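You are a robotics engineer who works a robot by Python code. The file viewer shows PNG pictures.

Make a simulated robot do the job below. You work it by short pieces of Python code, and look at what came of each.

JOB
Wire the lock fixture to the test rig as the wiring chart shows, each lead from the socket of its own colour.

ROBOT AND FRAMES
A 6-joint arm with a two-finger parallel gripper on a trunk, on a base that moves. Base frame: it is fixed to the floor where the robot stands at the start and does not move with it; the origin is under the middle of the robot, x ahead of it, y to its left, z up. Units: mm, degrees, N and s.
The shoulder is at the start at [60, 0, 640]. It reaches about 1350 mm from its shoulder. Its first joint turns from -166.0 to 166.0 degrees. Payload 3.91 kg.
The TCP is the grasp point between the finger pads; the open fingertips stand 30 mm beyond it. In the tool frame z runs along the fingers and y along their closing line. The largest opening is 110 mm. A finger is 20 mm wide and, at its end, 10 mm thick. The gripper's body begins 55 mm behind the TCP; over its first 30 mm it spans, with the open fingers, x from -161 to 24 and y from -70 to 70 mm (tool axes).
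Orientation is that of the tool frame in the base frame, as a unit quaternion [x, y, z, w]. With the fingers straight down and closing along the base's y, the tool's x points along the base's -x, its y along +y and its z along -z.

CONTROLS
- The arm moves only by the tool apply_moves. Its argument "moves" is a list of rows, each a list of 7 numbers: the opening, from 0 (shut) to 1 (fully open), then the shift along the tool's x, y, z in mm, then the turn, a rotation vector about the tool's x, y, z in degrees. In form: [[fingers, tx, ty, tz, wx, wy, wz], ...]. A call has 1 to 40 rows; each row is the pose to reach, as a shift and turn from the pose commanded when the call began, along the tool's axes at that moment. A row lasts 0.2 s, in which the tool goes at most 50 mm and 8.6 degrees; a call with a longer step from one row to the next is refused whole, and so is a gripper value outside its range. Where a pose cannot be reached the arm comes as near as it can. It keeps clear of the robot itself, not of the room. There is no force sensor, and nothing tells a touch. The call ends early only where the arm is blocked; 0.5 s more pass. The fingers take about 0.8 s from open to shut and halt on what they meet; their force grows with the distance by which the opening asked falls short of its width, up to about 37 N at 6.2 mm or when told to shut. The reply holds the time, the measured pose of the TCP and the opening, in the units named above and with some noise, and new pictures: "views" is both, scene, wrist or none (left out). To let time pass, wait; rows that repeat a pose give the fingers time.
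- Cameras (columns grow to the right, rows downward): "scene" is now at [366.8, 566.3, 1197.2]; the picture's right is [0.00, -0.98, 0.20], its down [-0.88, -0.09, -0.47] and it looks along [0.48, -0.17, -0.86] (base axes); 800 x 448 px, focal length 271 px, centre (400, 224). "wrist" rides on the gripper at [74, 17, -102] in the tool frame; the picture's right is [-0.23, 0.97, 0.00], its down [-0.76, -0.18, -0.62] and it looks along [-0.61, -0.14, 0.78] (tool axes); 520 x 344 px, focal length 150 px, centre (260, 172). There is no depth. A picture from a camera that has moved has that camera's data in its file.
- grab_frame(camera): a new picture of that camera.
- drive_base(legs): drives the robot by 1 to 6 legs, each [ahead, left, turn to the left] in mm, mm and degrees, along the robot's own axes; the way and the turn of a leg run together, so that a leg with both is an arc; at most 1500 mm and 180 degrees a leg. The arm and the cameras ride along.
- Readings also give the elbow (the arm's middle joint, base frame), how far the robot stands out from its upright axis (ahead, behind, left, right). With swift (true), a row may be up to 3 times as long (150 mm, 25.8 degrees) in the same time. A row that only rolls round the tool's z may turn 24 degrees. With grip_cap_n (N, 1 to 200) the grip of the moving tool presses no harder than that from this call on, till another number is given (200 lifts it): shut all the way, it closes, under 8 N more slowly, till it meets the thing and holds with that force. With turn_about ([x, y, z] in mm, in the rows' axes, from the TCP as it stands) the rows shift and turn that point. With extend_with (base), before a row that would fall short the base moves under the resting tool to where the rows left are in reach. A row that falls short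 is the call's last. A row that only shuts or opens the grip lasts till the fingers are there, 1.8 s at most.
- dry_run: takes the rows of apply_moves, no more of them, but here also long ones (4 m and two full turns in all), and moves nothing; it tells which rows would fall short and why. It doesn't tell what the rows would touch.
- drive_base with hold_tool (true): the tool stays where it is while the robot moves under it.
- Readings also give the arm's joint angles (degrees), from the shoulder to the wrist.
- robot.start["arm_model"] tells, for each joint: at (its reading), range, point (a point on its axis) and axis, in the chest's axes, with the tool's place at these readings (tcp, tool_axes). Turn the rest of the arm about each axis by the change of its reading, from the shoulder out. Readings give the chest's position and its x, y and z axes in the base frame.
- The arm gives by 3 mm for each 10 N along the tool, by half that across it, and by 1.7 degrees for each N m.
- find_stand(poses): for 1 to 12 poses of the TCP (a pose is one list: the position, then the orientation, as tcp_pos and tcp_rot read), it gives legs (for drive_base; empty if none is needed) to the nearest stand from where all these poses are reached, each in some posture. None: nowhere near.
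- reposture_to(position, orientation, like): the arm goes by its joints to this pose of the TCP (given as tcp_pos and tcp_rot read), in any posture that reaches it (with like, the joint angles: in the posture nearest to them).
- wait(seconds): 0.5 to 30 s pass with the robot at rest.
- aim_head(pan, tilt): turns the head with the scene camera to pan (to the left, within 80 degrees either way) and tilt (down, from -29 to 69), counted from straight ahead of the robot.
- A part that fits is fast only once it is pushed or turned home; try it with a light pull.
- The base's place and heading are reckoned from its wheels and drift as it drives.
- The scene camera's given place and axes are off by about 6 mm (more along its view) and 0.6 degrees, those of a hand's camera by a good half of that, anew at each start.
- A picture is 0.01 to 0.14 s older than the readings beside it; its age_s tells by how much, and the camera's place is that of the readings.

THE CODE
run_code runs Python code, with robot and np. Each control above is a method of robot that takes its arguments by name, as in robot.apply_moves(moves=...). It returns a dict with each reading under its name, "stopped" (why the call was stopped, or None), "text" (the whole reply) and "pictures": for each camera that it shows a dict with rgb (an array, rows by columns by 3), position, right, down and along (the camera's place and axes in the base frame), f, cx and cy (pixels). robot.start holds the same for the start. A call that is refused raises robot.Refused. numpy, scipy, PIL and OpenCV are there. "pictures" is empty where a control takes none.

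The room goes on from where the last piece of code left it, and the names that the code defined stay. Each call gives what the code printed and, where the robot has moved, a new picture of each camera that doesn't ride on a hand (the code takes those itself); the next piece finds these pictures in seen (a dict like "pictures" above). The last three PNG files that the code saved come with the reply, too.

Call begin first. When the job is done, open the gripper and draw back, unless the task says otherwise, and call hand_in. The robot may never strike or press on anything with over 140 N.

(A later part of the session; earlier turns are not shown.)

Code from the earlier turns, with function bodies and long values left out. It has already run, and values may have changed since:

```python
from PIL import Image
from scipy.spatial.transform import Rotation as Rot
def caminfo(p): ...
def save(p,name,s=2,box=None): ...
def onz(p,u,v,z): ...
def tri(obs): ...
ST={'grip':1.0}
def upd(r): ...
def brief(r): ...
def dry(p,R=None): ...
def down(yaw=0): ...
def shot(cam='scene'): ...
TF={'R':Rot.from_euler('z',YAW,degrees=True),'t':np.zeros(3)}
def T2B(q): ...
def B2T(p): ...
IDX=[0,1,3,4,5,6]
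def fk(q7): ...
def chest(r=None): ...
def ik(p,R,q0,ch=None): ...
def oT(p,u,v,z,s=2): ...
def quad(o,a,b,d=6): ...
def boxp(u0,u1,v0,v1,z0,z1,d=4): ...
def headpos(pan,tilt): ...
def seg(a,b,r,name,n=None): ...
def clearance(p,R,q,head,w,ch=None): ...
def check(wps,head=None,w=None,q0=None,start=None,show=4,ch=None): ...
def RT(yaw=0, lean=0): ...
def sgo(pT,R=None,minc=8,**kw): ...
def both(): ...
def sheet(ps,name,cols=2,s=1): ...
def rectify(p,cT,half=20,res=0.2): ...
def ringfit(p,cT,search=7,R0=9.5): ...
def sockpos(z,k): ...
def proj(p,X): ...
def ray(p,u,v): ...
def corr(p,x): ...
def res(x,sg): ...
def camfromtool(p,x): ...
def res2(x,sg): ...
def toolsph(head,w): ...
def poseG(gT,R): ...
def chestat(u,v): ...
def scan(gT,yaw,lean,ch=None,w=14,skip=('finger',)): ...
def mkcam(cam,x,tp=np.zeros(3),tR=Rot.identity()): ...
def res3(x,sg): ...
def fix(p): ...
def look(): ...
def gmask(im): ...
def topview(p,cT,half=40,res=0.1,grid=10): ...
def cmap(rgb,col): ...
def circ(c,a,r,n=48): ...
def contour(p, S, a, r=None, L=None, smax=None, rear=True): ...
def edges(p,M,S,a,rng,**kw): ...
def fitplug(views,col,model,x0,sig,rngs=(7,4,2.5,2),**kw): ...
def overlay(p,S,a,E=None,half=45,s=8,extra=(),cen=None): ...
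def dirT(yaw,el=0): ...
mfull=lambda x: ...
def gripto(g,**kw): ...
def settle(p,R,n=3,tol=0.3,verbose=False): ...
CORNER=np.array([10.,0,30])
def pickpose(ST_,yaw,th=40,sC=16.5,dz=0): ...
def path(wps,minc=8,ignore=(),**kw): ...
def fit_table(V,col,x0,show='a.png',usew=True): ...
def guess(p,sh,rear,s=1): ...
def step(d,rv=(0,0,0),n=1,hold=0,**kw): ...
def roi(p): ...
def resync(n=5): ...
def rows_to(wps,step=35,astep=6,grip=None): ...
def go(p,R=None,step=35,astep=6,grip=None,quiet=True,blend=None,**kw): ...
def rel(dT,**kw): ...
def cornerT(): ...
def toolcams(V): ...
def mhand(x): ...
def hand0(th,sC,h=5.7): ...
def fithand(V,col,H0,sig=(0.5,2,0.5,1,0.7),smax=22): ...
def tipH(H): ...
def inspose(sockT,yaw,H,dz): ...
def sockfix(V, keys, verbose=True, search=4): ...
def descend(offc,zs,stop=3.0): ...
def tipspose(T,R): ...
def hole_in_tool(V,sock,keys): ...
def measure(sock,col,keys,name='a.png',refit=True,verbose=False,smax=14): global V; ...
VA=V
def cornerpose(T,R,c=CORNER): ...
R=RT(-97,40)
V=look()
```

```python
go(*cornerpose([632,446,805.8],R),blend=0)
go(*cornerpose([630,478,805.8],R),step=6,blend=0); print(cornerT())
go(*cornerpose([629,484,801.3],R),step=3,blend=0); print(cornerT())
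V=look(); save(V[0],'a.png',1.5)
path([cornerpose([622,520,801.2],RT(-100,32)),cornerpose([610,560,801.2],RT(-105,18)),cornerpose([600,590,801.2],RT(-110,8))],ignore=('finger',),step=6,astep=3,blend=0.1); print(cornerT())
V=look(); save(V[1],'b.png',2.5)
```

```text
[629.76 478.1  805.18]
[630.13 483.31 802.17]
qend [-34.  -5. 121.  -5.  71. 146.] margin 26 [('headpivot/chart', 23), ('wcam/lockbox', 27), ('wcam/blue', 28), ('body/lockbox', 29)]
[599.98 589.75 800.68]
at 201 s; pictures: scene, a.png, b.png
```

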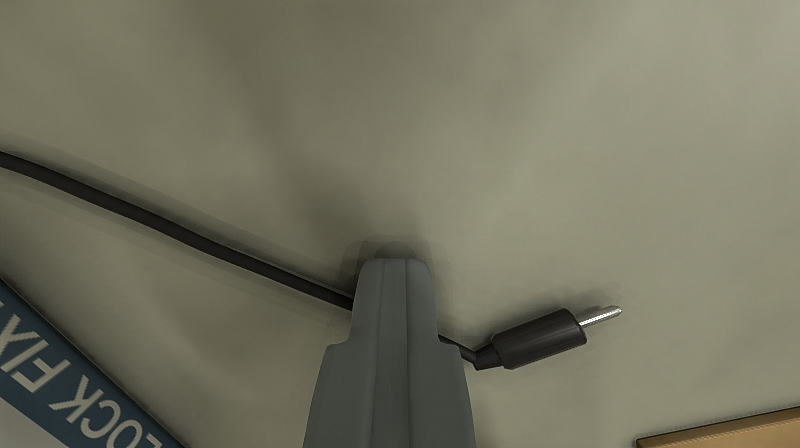

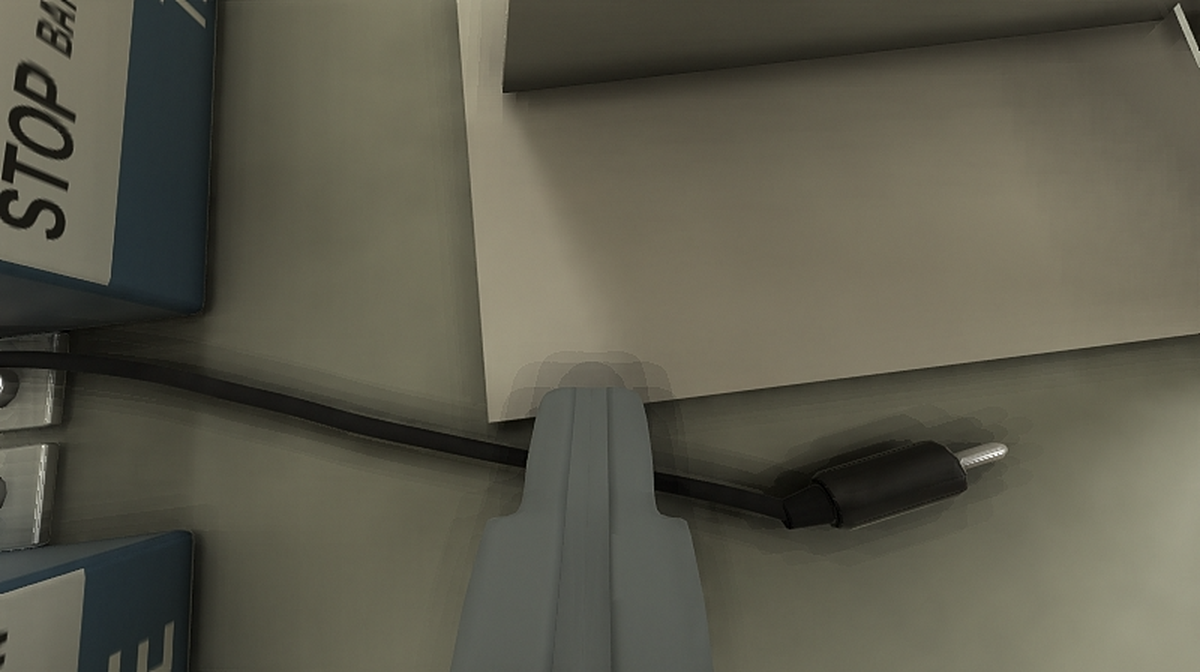

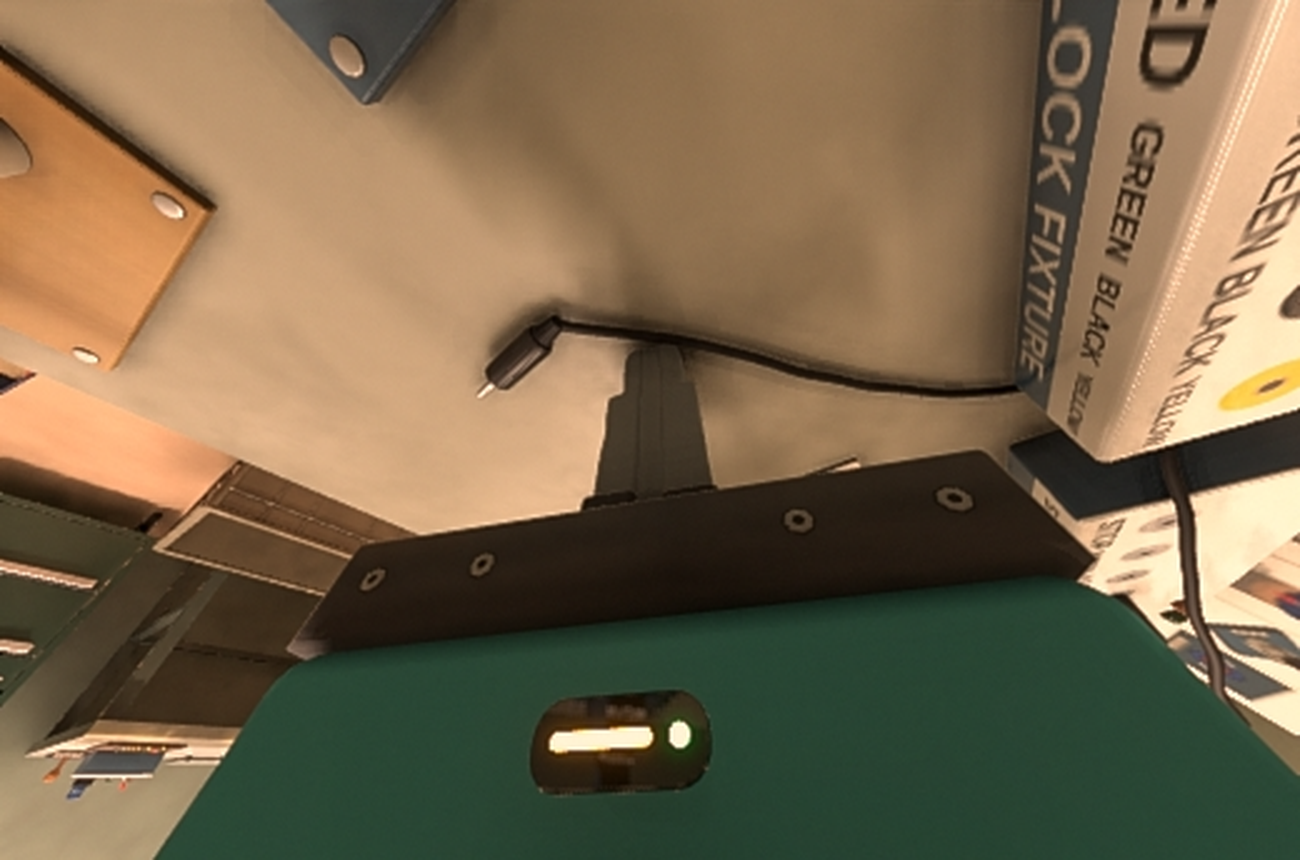

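```python
rel([0,-3,2],step=3); rel([0,0,70],step=15)
gripto(0.3)
path([tipspose([600,620,920],RT(-20)),tipspose([590,620,920],RT(90)),tipspose([560,610,890],RT(180,10))])
V=look(); save(V[1],'b.png',2)
sheet([topview(V[0],[570,580,805],90,0.2,20)],'a.png')
```

```text
qend [ -34.   -8.  114.    6.   82. -147.] margin 25 [('headpivot/chart', 19), ('head/chart', 23), ('wcam/chart', 32), ('body/chart', 61)]
at 216 s; pictures: scene, b.png, a.png
```

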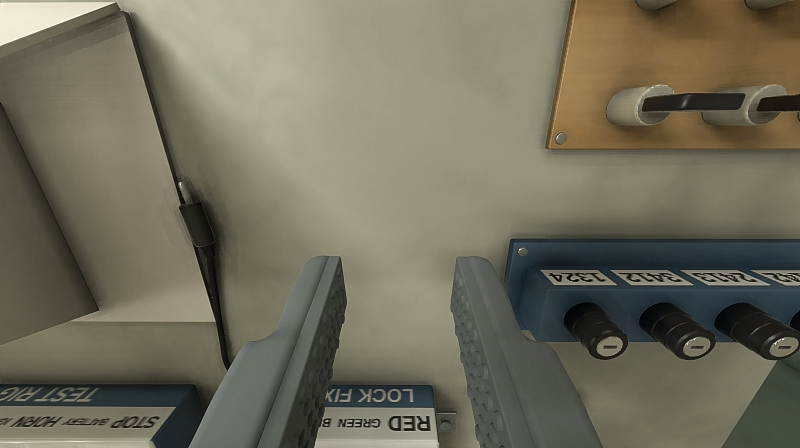

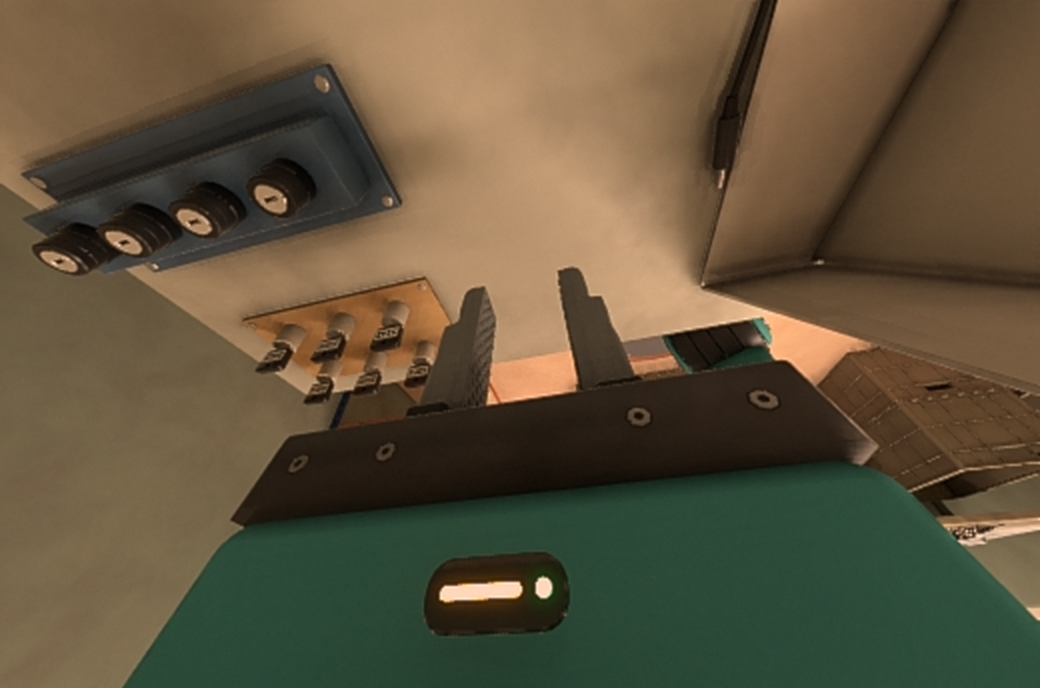

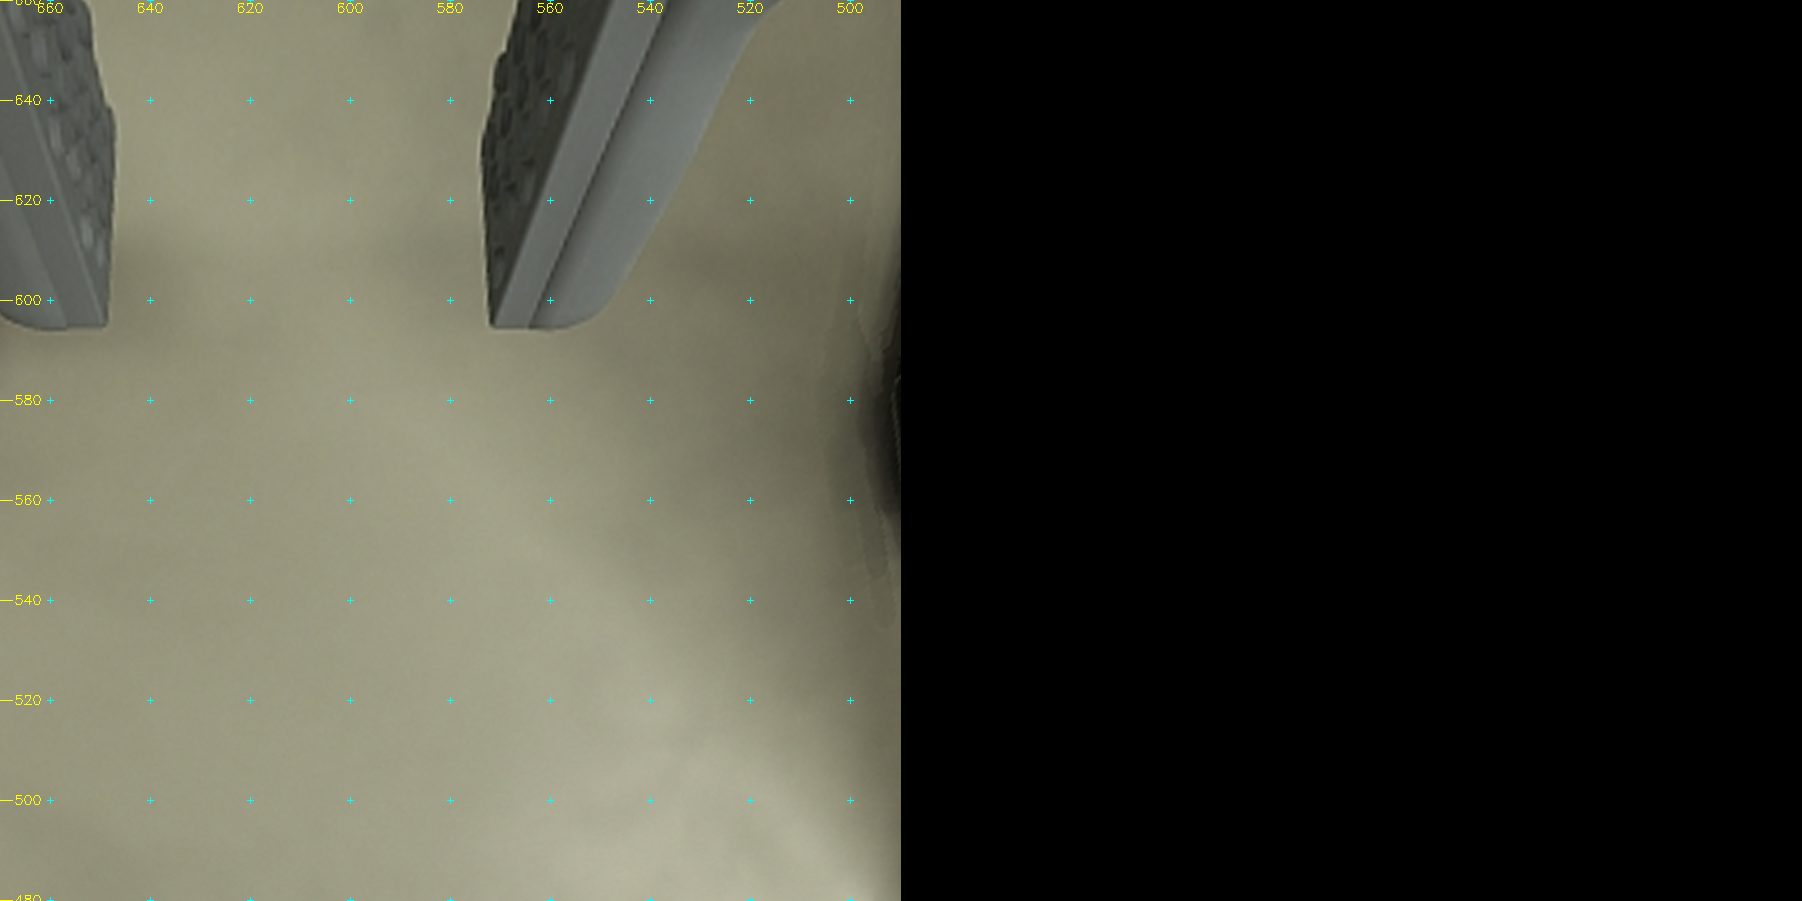

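```python
b1=fit_table(V,'black',guess(V[0],(191,205),(204,243)),usew=True)
def RTr(yaw,lean,roll):
    # roll>0: the wrist leans to the table's left (+v)
    return TF['R']*Rot.from_euler('x',-roll,degrees=True)*TF['R'].inv()*RT(yaw,lean)
print(B2T(RTr(0,0,15).apply([0,0,-1])))
for yaw in (0,10):
 for lean in (0,-10,-20):
  for roll in (12,15,18):
    R=RTr(yaw,lean,roll); p,_=tipspose([575,481,803],R)
    q,e=ik(p,R,[-25,-5,0,120,0,70,25]); ws=sorted([(k,v) for k,v in clearance(p,R,q,(0,30),18).items() if k[0]!='finger'],key=lambda x:x[1])
    print(yaw,lean,roll,np.round(q[IDX]),[(a+'/'+b,round(v)) for (a,b),v in ws[:4]])
```

```text
plug [ 559.32  481.39 -174.77  804.95] 65 54 0.24
[-0.    0.26  0.97]
0 0 12 [-27. -12. 127. -11.  70.  32.] [('body/chart', -17), ('wrist/chart', -7), ('fore/chart', 8), ('wcam/chart', 32)]
0 0 15 [-29. -11. 127. -14.  72.  34.] [('body/chart', -17), ('wrist/chart', 1), ('fore/chart', 18), ('wcam/chart', 38)]
0 0 18 [-30. -10. 127. -16.  73.  36.] [('body/chart', -12), ('wrist/chart', 10), ('fore/chart', 27), ('wcam/chart', 43)]
0 -10 12 [-25.  -8. 124.  -7.  78.  28.] [('fore/chart', -6), ('body/chart', -2), ('wrist/chart', 6), ('wcam/chart', 25)]
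0 -10 15 [-26.  -7. 124.  -9.  79.  31.] [('body/chart', -2), ('fore/chart', 3), ('wrist/chart', 14), ('wcam/chart', 31)]
0 -10 18 [-27.  -7. 124. -11.  80.  33.] [('body/chart', 0), ('fore/chart', 12), ('wrist/chart', 21), ('wcam/chart', 38)]
0 -20 12 [-23.  -4. 122.  -3.  85.  26.] [('fore/chart', -21), ('head/lockbox', 19), ('wcam/chart', 20), ('body/chart', 24)]
0 -20 15 [-24.  -4. 122.  -5.  86.  28.] [('fore/chart', -11), ('head/lockbox', 17), ('body/chart', 23), ('wcam/chart', 28)]
0 -20 18 [-25.  -3. 121.  -7.  87.  30.] [('fore/chart', -4), ('head/lockbox', 15), ('body/chart', 24), ('head/table', 27)]
10 0 12 [-27. -12. 127. -11.  70.  22.] [('body/chart', -17), ('wrist/chart', -7), ('fore/chart', 8), ('wcam/chart', 26)]
10 0 15 [-29. -11. 127. -14.  72.  24.] [('body/chart', -18), ('wrist/chart', 1), ('fore/chart', 18), ('wcam/chart', 30)]
10 0 18 [-30. -10. 127. -16.  73.  26.] [('body/chart', -14), ('wrist/chart', 10), ('fore/chart', 27), ('wcam/chart', 34)]
10 -10 12 [-26.  -8. 124.  -8.  78.  20.] [('fore/chart', -1), ('body/chart', 5), ('wrist/chart', 11), ('wcam/chart', 17)]
10 -10 15 [-27.  -7. 124. -10.  80.  22.] [('body/chart', 5), ('fore/chart', 8), ('wrist/chart', 18), ('wcam/chart', 24)]
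10 -10 18 [-28.  -6. 124. -12.  81.  24.] [('body/chart', 8), ('fore/chart', 18), ('wrist/chart', 26), ('wcam/chart', 30)]
10 -20 12 [-24.  -4. 122.  -5.  86.  18.] [('fore/chart', -9), ('wcam/chart', 15), ('head/lockbox', 21), ('head/table', 28)]
10 -20 15 [-25.  -3. 121.  -7.  87.  20.] [('fore/chart', -2), ('head/lockbox', 19), ('wcam/chart', 23), ('head/table', 25)]
10 -20 18 [-27.  -2. 121.  -9.  89.  22.] [('fore/chart', 6), ('head/lockbox', 18), ('head/table', 22), ('wcam/chart', 31)]
at 216 s; pictures: a.png
```

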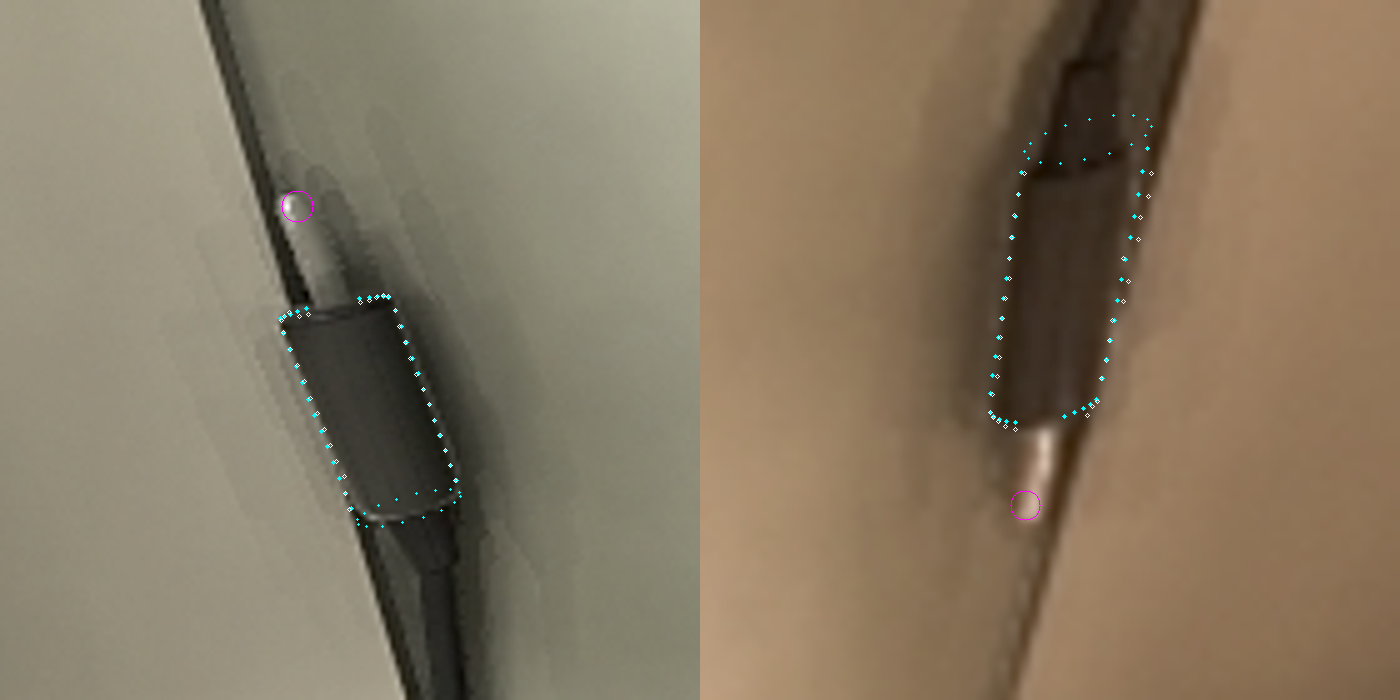

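```python
C2=np.array([-10.,0,30])
gripto(0.33)
R=RT(122,-33)
m,ws,q=check([cornerpose([660,560,880],RT(140,-20),C2),cornerpose([672,470,830],R,C2),cornerpose([672,465,801],R,C2),cornerpose([650,530,801],RT(135,-25),C2),cornerpose([620,590,801],RT(170,-5),C2)],show=9)
path([cornerpose([660,560,880],RT(140,-20),C2),cornerpose([672,475,835],R,C2)],ignore=('finger',))
V=look(); save(V[1],'b.png',2.5)
sheet([topview(V[0],[660,480,802],70,0.16,10),topview(V[1],[660,480,802],70,0.16,10)],'a.png')
```

```text
qend [ -32.   -6.    0.  122.   -4.   60. -136.] jointmargin 22 idx 3 jump 8 [('finger/chart', 0), ('finger/table', 1), ('body/chart', 15), ('finger/lockbox', 20), ('head/table', 20), ('fore/chart', 22), ('finger/rig', 30), ('body/lockbox', 30), ('wcam/chart', 35)]
qend [-30.  -7. 122. -36.  68. -76.] margin 25 [('body/chart', 16), ('wcam/chart', 34), ('fore/chart', 37), ('wrist/chart', 38)]
at 221 s; pictures: scene, b.png, a.png
```

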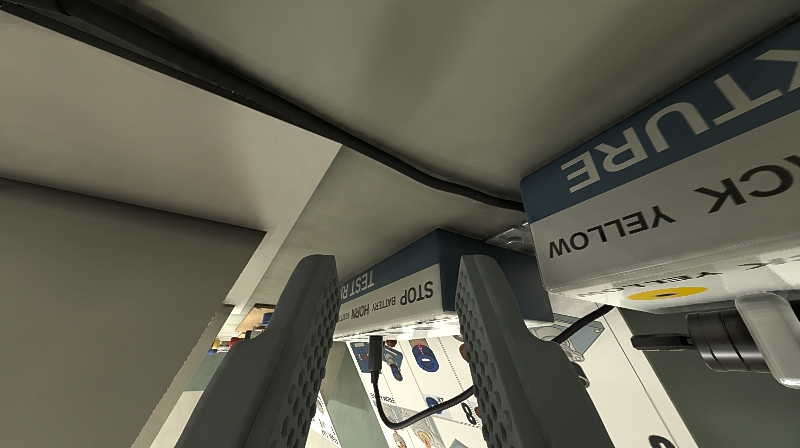

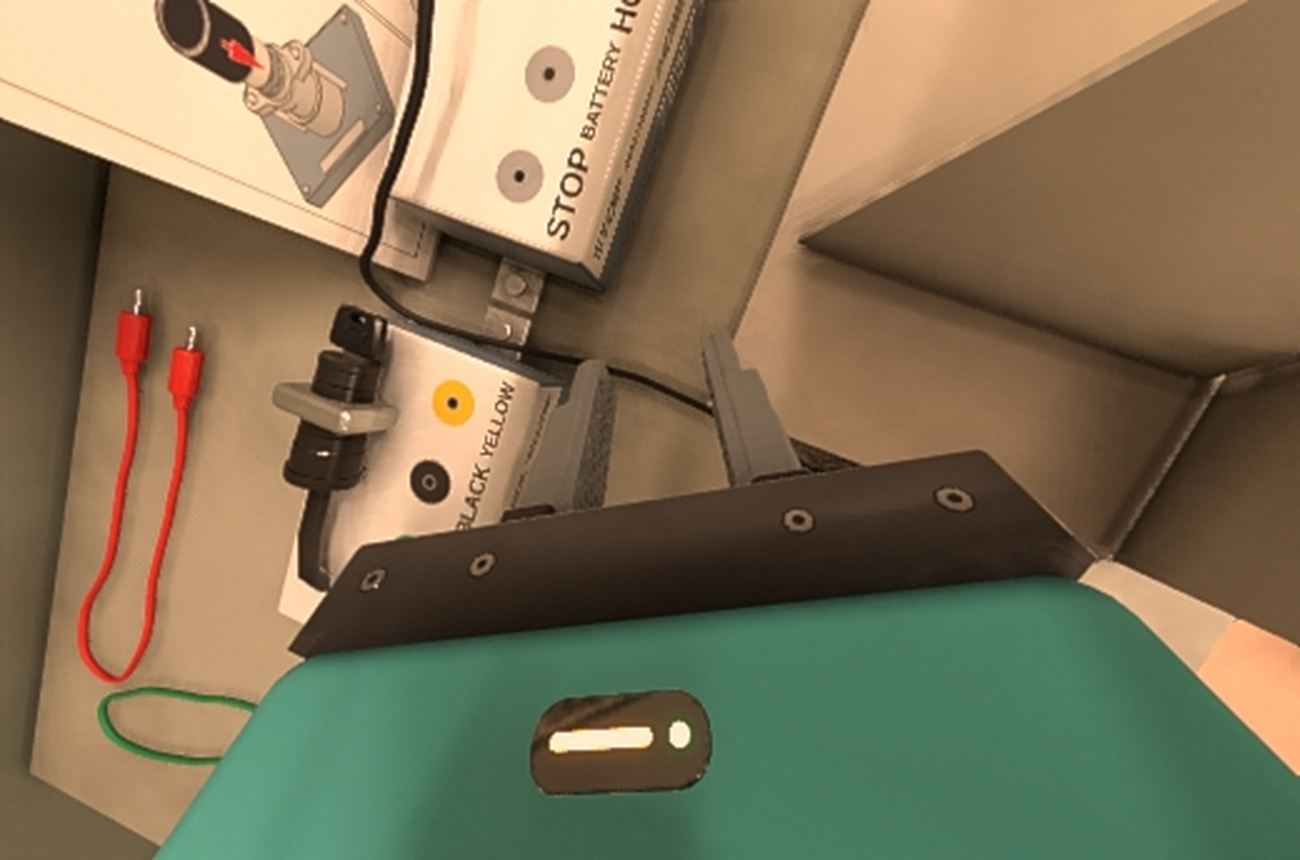

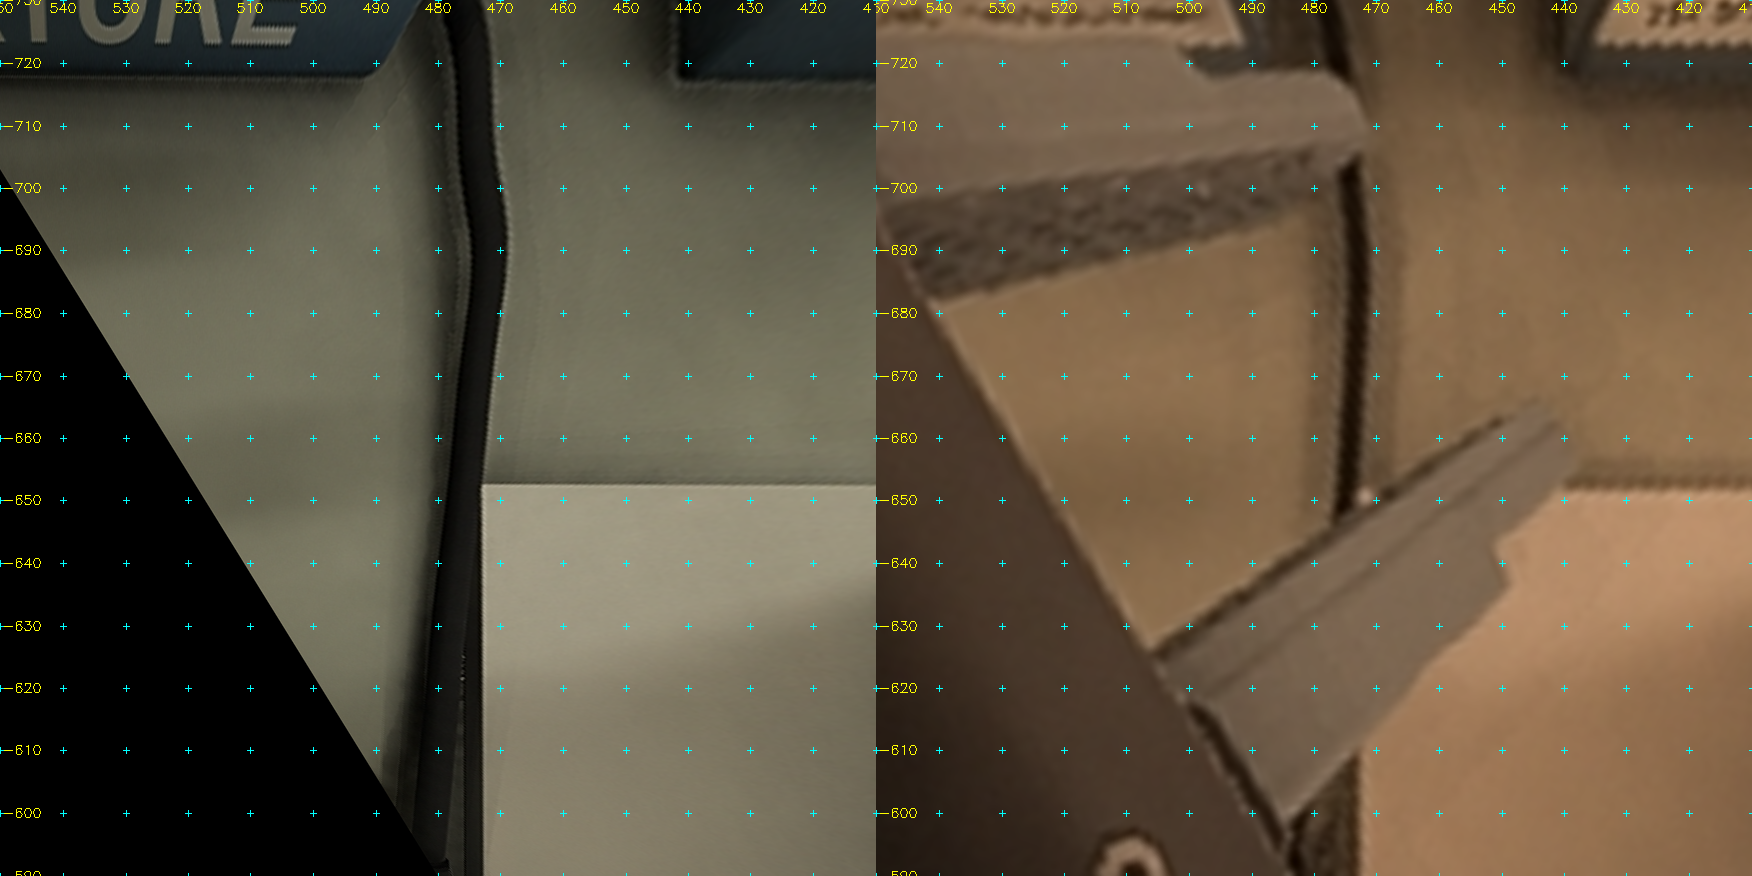

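```python
path([cornerpose([680,473,820],R,C2),cornerpose([680,473,804],R,C2)],ignore=('finger',),step=8)
go(*cornerpose([680,473,801],R,C2),blend=0); print(B2T(ST['p']+ST['R'].apply(C2)))
V=look(); save(V[0],'a.png',1.5)
path([cornerpose([672,500,801],R,C2),cornerpose([645,545,801],RT(135,-22),C2),cornerpose([622,585,801],RT(150,-8),C2)],ignore=('finger',),step=6,astep=3,blend=0.1); print(B2T(ST['p']+ST['R'].apply(C2)))
V=look(); save(V[1],'b.png',2.5)
```

```text
qend [-30.  -5. 124. -37.  65. -75.] margin 23 [('head/table', 23), ('fore/chart', 26), ('body/chart', 27), ('body/lockbox', 29)]
[680.87 472.25 801.61]
qend [ -33.   -6.  122.   -8.   61. -113.] margin 23 [('head/table', 20), ('body/lockbox', 30), ('body/chart', 44), ('head/blue', 44)]
[622.7  585.64 800.69]
at 230 s; pictures: scene, a.png, b.png
```

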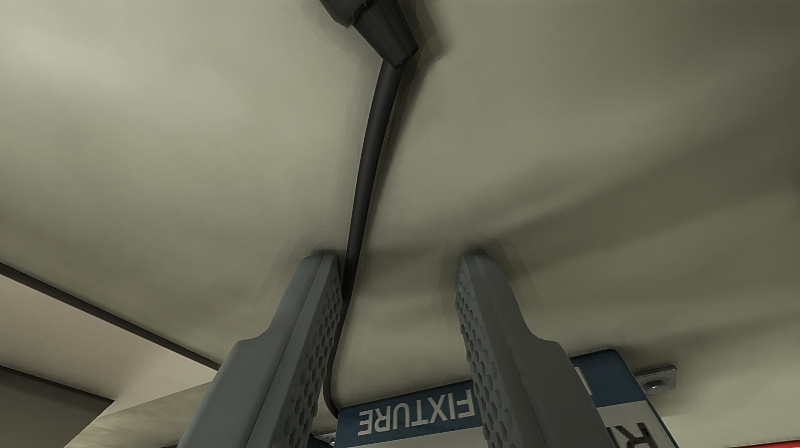

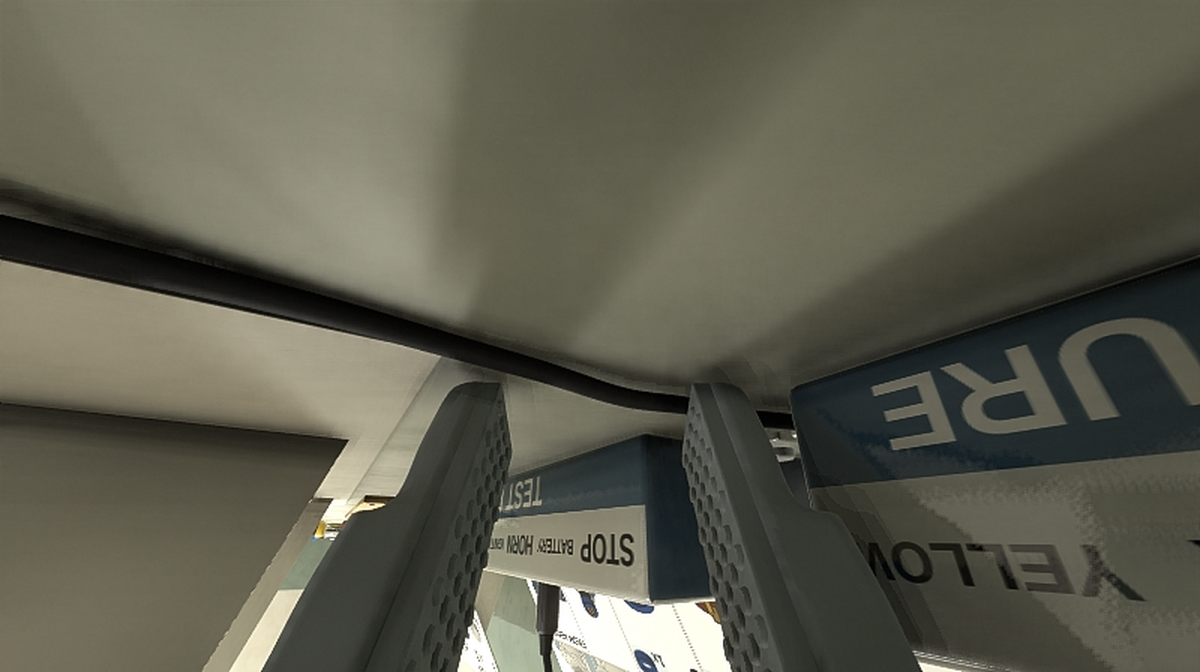

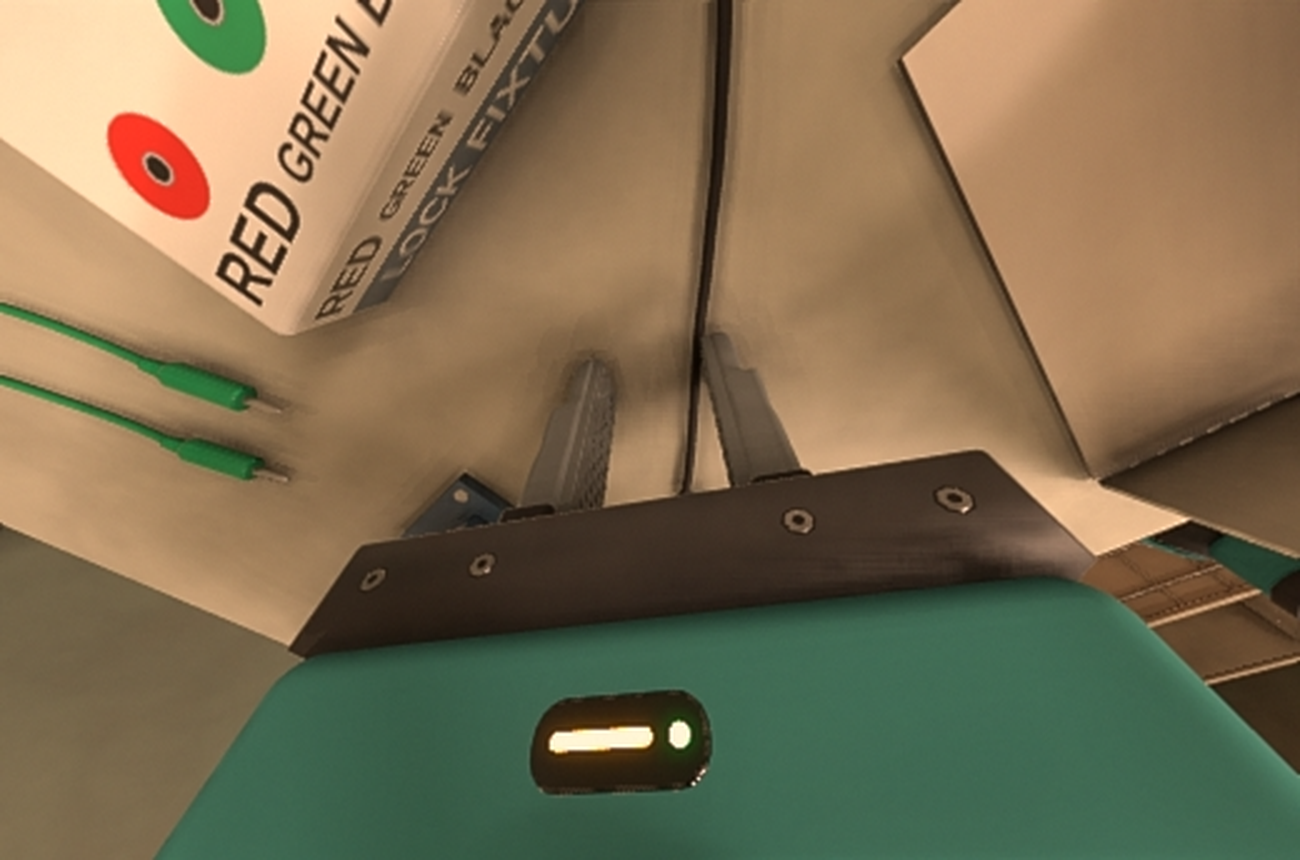

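```python
rear=oT(V[0],402,60,805,1); b=oT(V[0],372,18,805,1); print(rear,b)
path([tipspose([606,598,802.5],RT(160,0)),cornerpose([rear[0]+22,rear[1]+12,801],RT(172,20))],ignore=('finger',),step=6,astep=3,blend=0.1); print(cornerT())
V=look(); save(V[1],'b.png',2.5)
```

```text
[580.18 613.19 805.  ] [572.9  611.97 805.  ]
qend [ -30.    1.  116.   12.   79. -145.] margin 25 [('body/blue', 18), ('wcam/lock', 42), ('fore/chart', 43), ('wcam/lockbox', 45)]
[604.68 624.36 803.29]
at 235 s; pictures: scene, b.png
```

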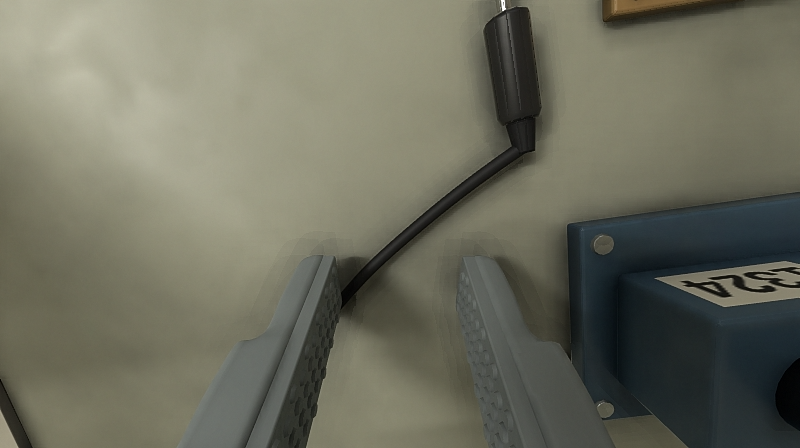

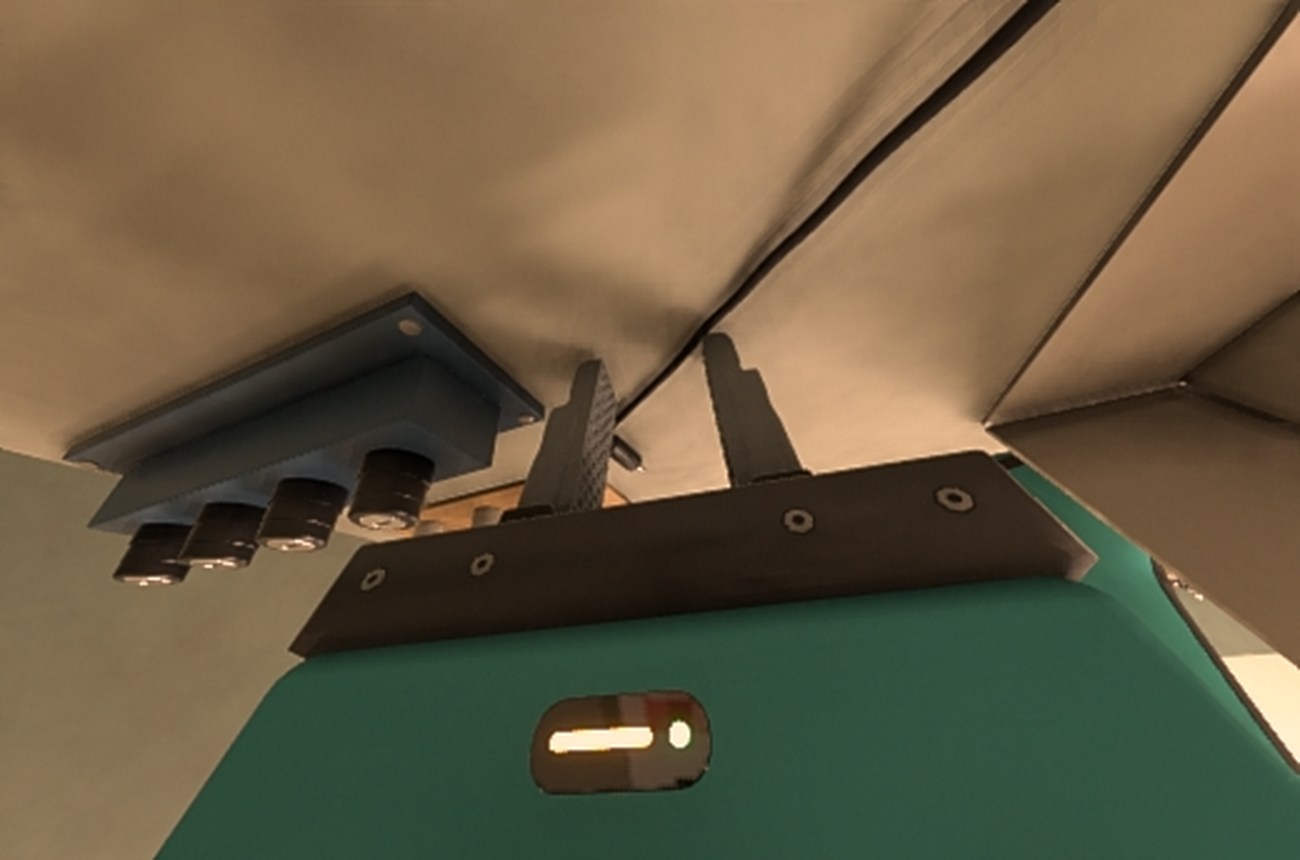

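```python
def zoom(p,box,s,g=0.7): 
    im=np.array(Image.fromarray(p['rgb']).crop(box).resize((int((box[2]-box[0])*s),int((box[3]-box[1])*s)),Image.BICUBIC)); return (255*(im/255.)**g).astype(np.uint8)
sheet([zoom(V[0],(280,220,420,360),6),zoom(V[1],(245,100,315,170),12)],'a.png')
print(ST['err'],ST['w'],B2T(ST['cp']+ST['cR'].apply(CORNER)))
for y in (18,28,-18,-28): print(B2T(ST['p']+ST['R'].apply(CORNER+[0,y,0])))
print(oT(V[0],345,298,801.5,1),oT(V[0],380,262,801.5,1),oT(V[0],521,150,805,1),oT(V[0],506,14,805,1),oT(V[1],700/2.5,340/2.5,801.5,1),oT(V[1],740/2.5,293/2.5,801.5,1))
```

```text
[ 2.53 -0.77  2.29] 36.4 [602.43 625.1  801.23]
[602.2  606.7  803.29]
[600.78 596.8  803.29]
[607.33 642.33 803.29]
[608.76 652.23 803.28]
[601.28 607.88 801.5 ] [590.32 621.71 801.5 ] [561.08 668.76 805.  ] [524.65 667.1  805.  ] [598.43 606.77 801.5 ] [613.56 589.42 801.5 ]
at 235 s; pictures: a.png
```

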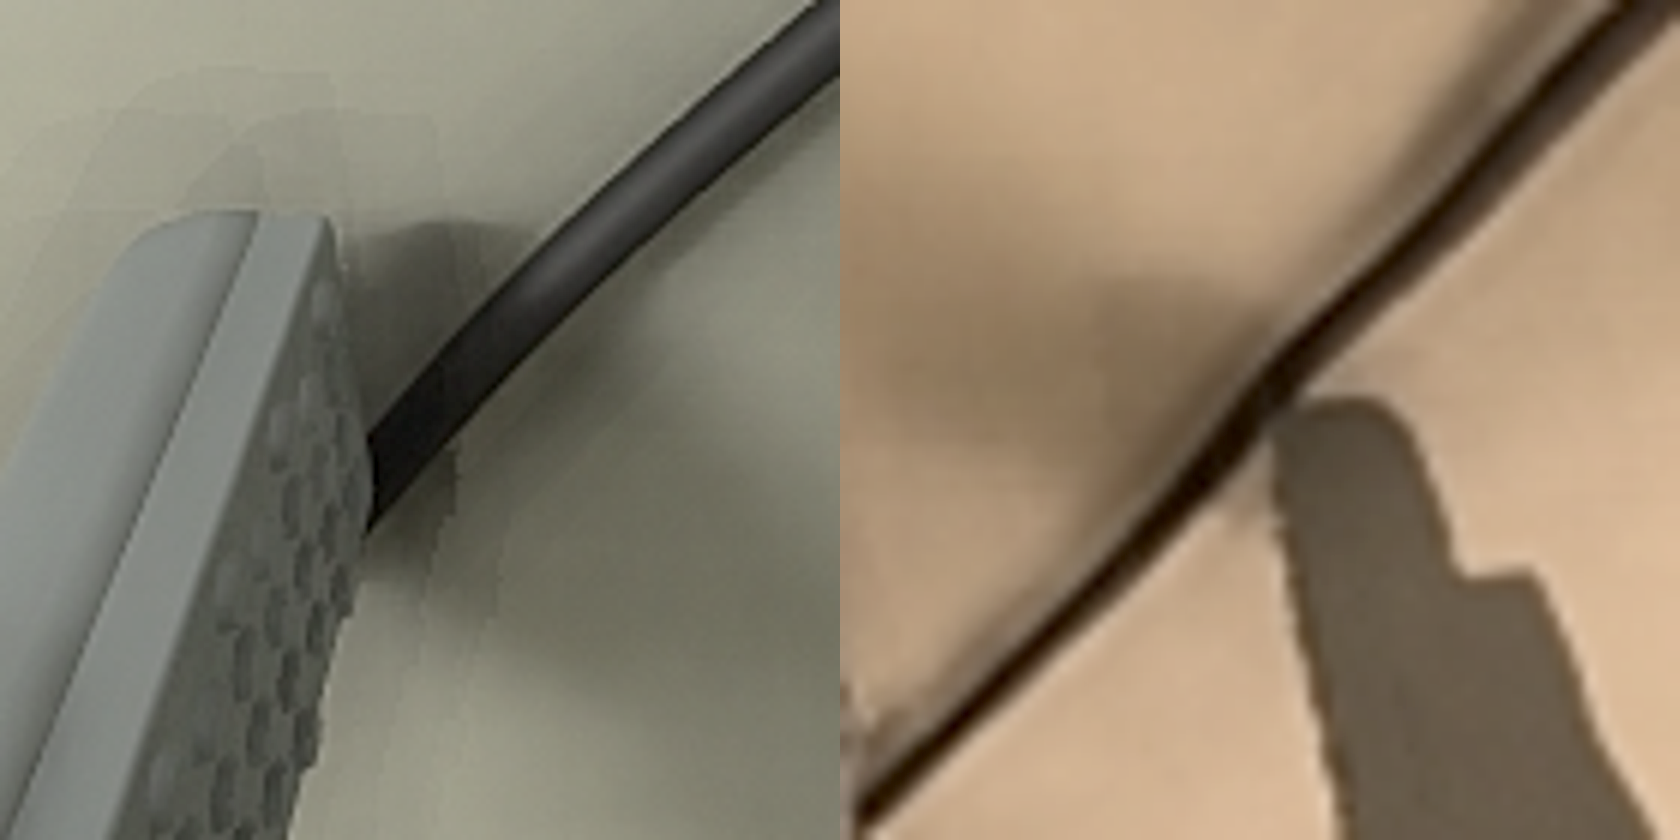

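```python
R=RT(172,20)
go(*cornerpose([595,617,801],R),step=5,blend=0); print(cornerT())
go(*cornerpose([588,610,800.5],R),step=4,blend=0); print(cornerT())
go(*cornerpose([570,612,800.5],R),step=4,blend=0); print(cornerT())
V=look(); save(V[1],'b.png',2.5)
```

```text
[595.32 616.65 802.59]
[589.95 612.11 803.38]
[571.63 612.38 803.28]
at 239 s; pictures: scene, b.png
```

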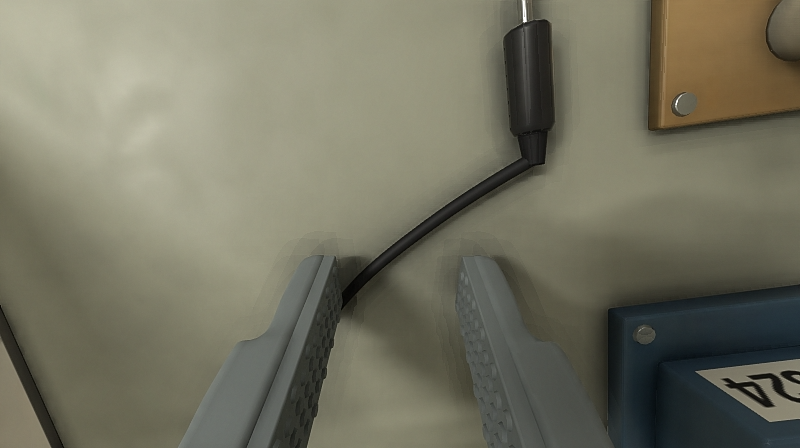

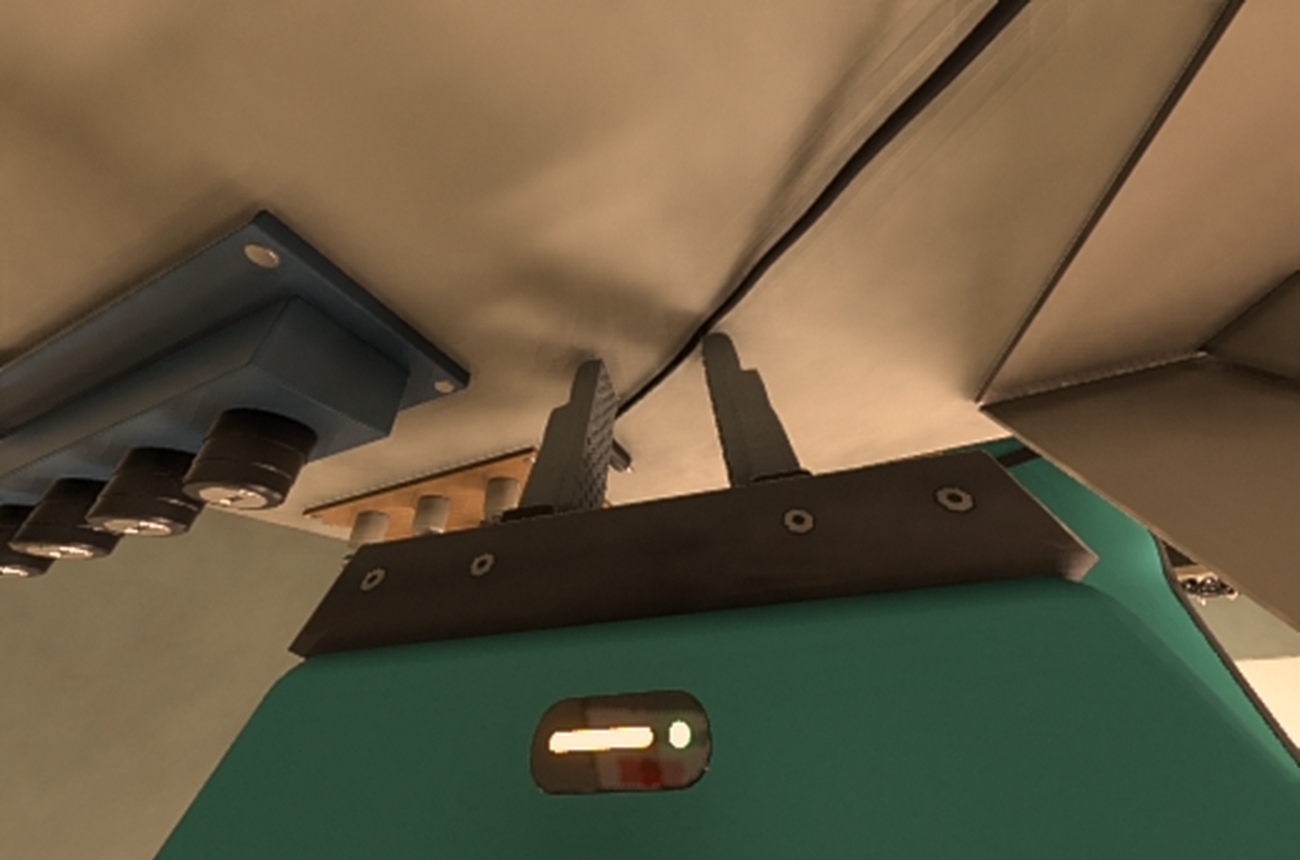

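```python
R=ST['cR']; d=lambda T:R.inv().apply(TF['R'].apply(np.array(T,float))).tolist()
rows=[[0.33]+d([0,0,6])+[0,0,0],[0.66]+d([-2,-16,6])+[0,0,0],[0.66]+d([-2,-18,1])+[0,0,0],[0.66]+d([-2,-18,0.3])+[0,0,0]]
r=upd(robot.apply_moves(moves=rows,views='none')); ST['grip']=0.66; ST['cp']=ST['cp']+TF['R'].apply([-2,-18,0.3]); print(r['stopped'],cornerT())
V=look(); save(V[1],'b.png',2.5)
```

```text
None [567.32 594.4  802.29]
at 241 s; pictures: scene, b.png
```

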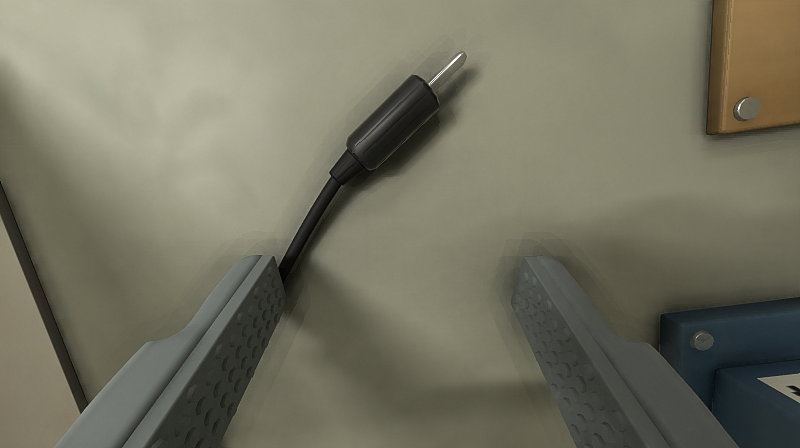

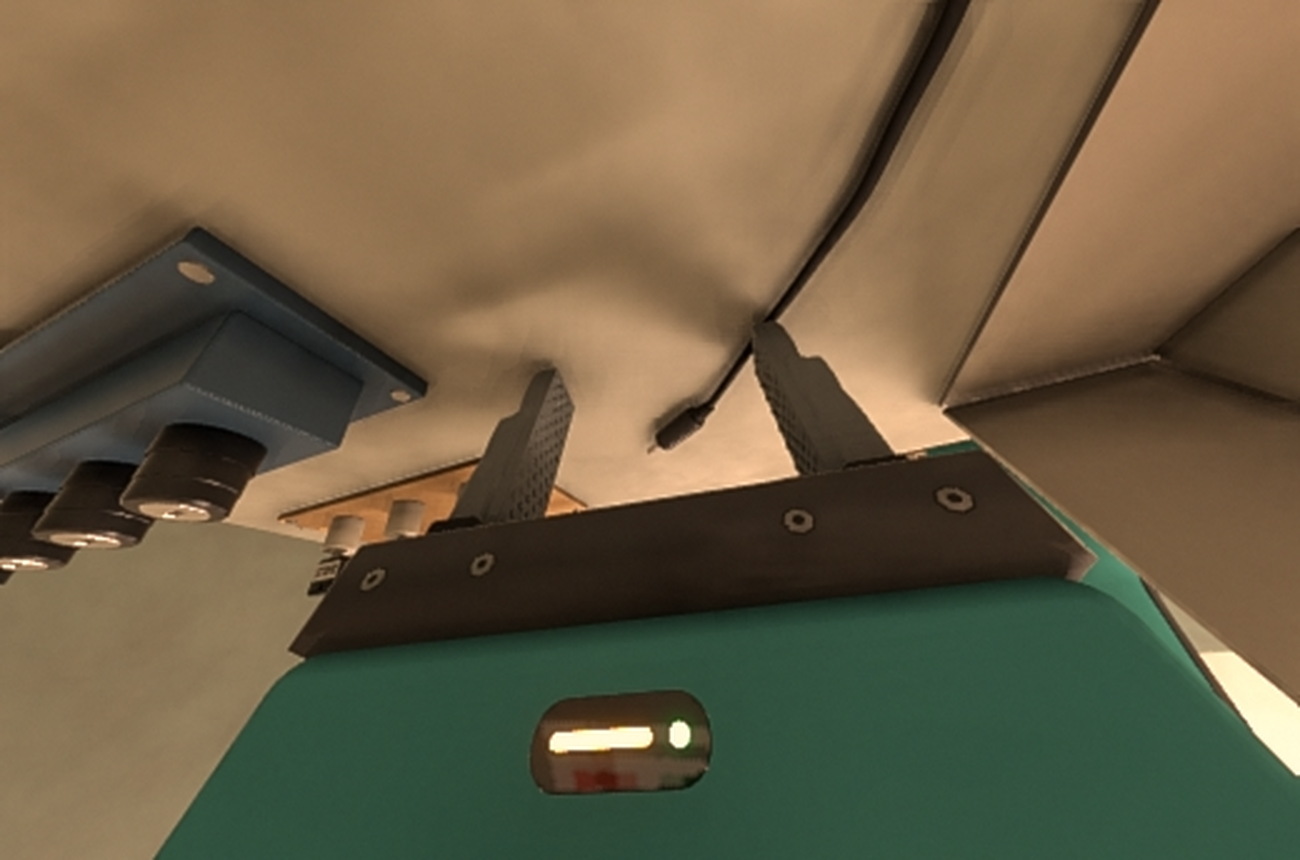

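```python
R=ST['cR']; D=np.array([-16,-32,0.2])
check([(ST['cp']+TF['R'].apply(D),R)],show=6)
rows=[[0.66]+d([0,0,10])+[0,0,0],[0.66]+d([D[0],D[1],8])+[0,0,0],[0.66]+d(D)+[0,0,0],[0.66]+d(D)+[0,0,0]]
m,ws,q=check([(ST['cp']+TF['R'].apply(D),R)],show=0)
assert [v for (a,b),v in ws if b=='chart'][0]>8
r=upd(robot.apply_moves(moves=rows,views='none')); ST['cp']=ST['cp']+TF['R'].apply(D); print(r['stopped'],cornerT())
V=look(); save(V[1],'b.png',2.5)
```

```text
qend [ -27.   -6.    0.  123.   12.   80. -148.] jointmargin 24 idx 6 jump 1 [('finger/table', 3), ('fore/chart', 11), ('body/chart', 18), ('wrist/chart', 31), ('finger/chart', 42), ('head/chart', 53)]
None [550.71 561.88 801.39]
at 242 s; pictures: scene, b.png
```

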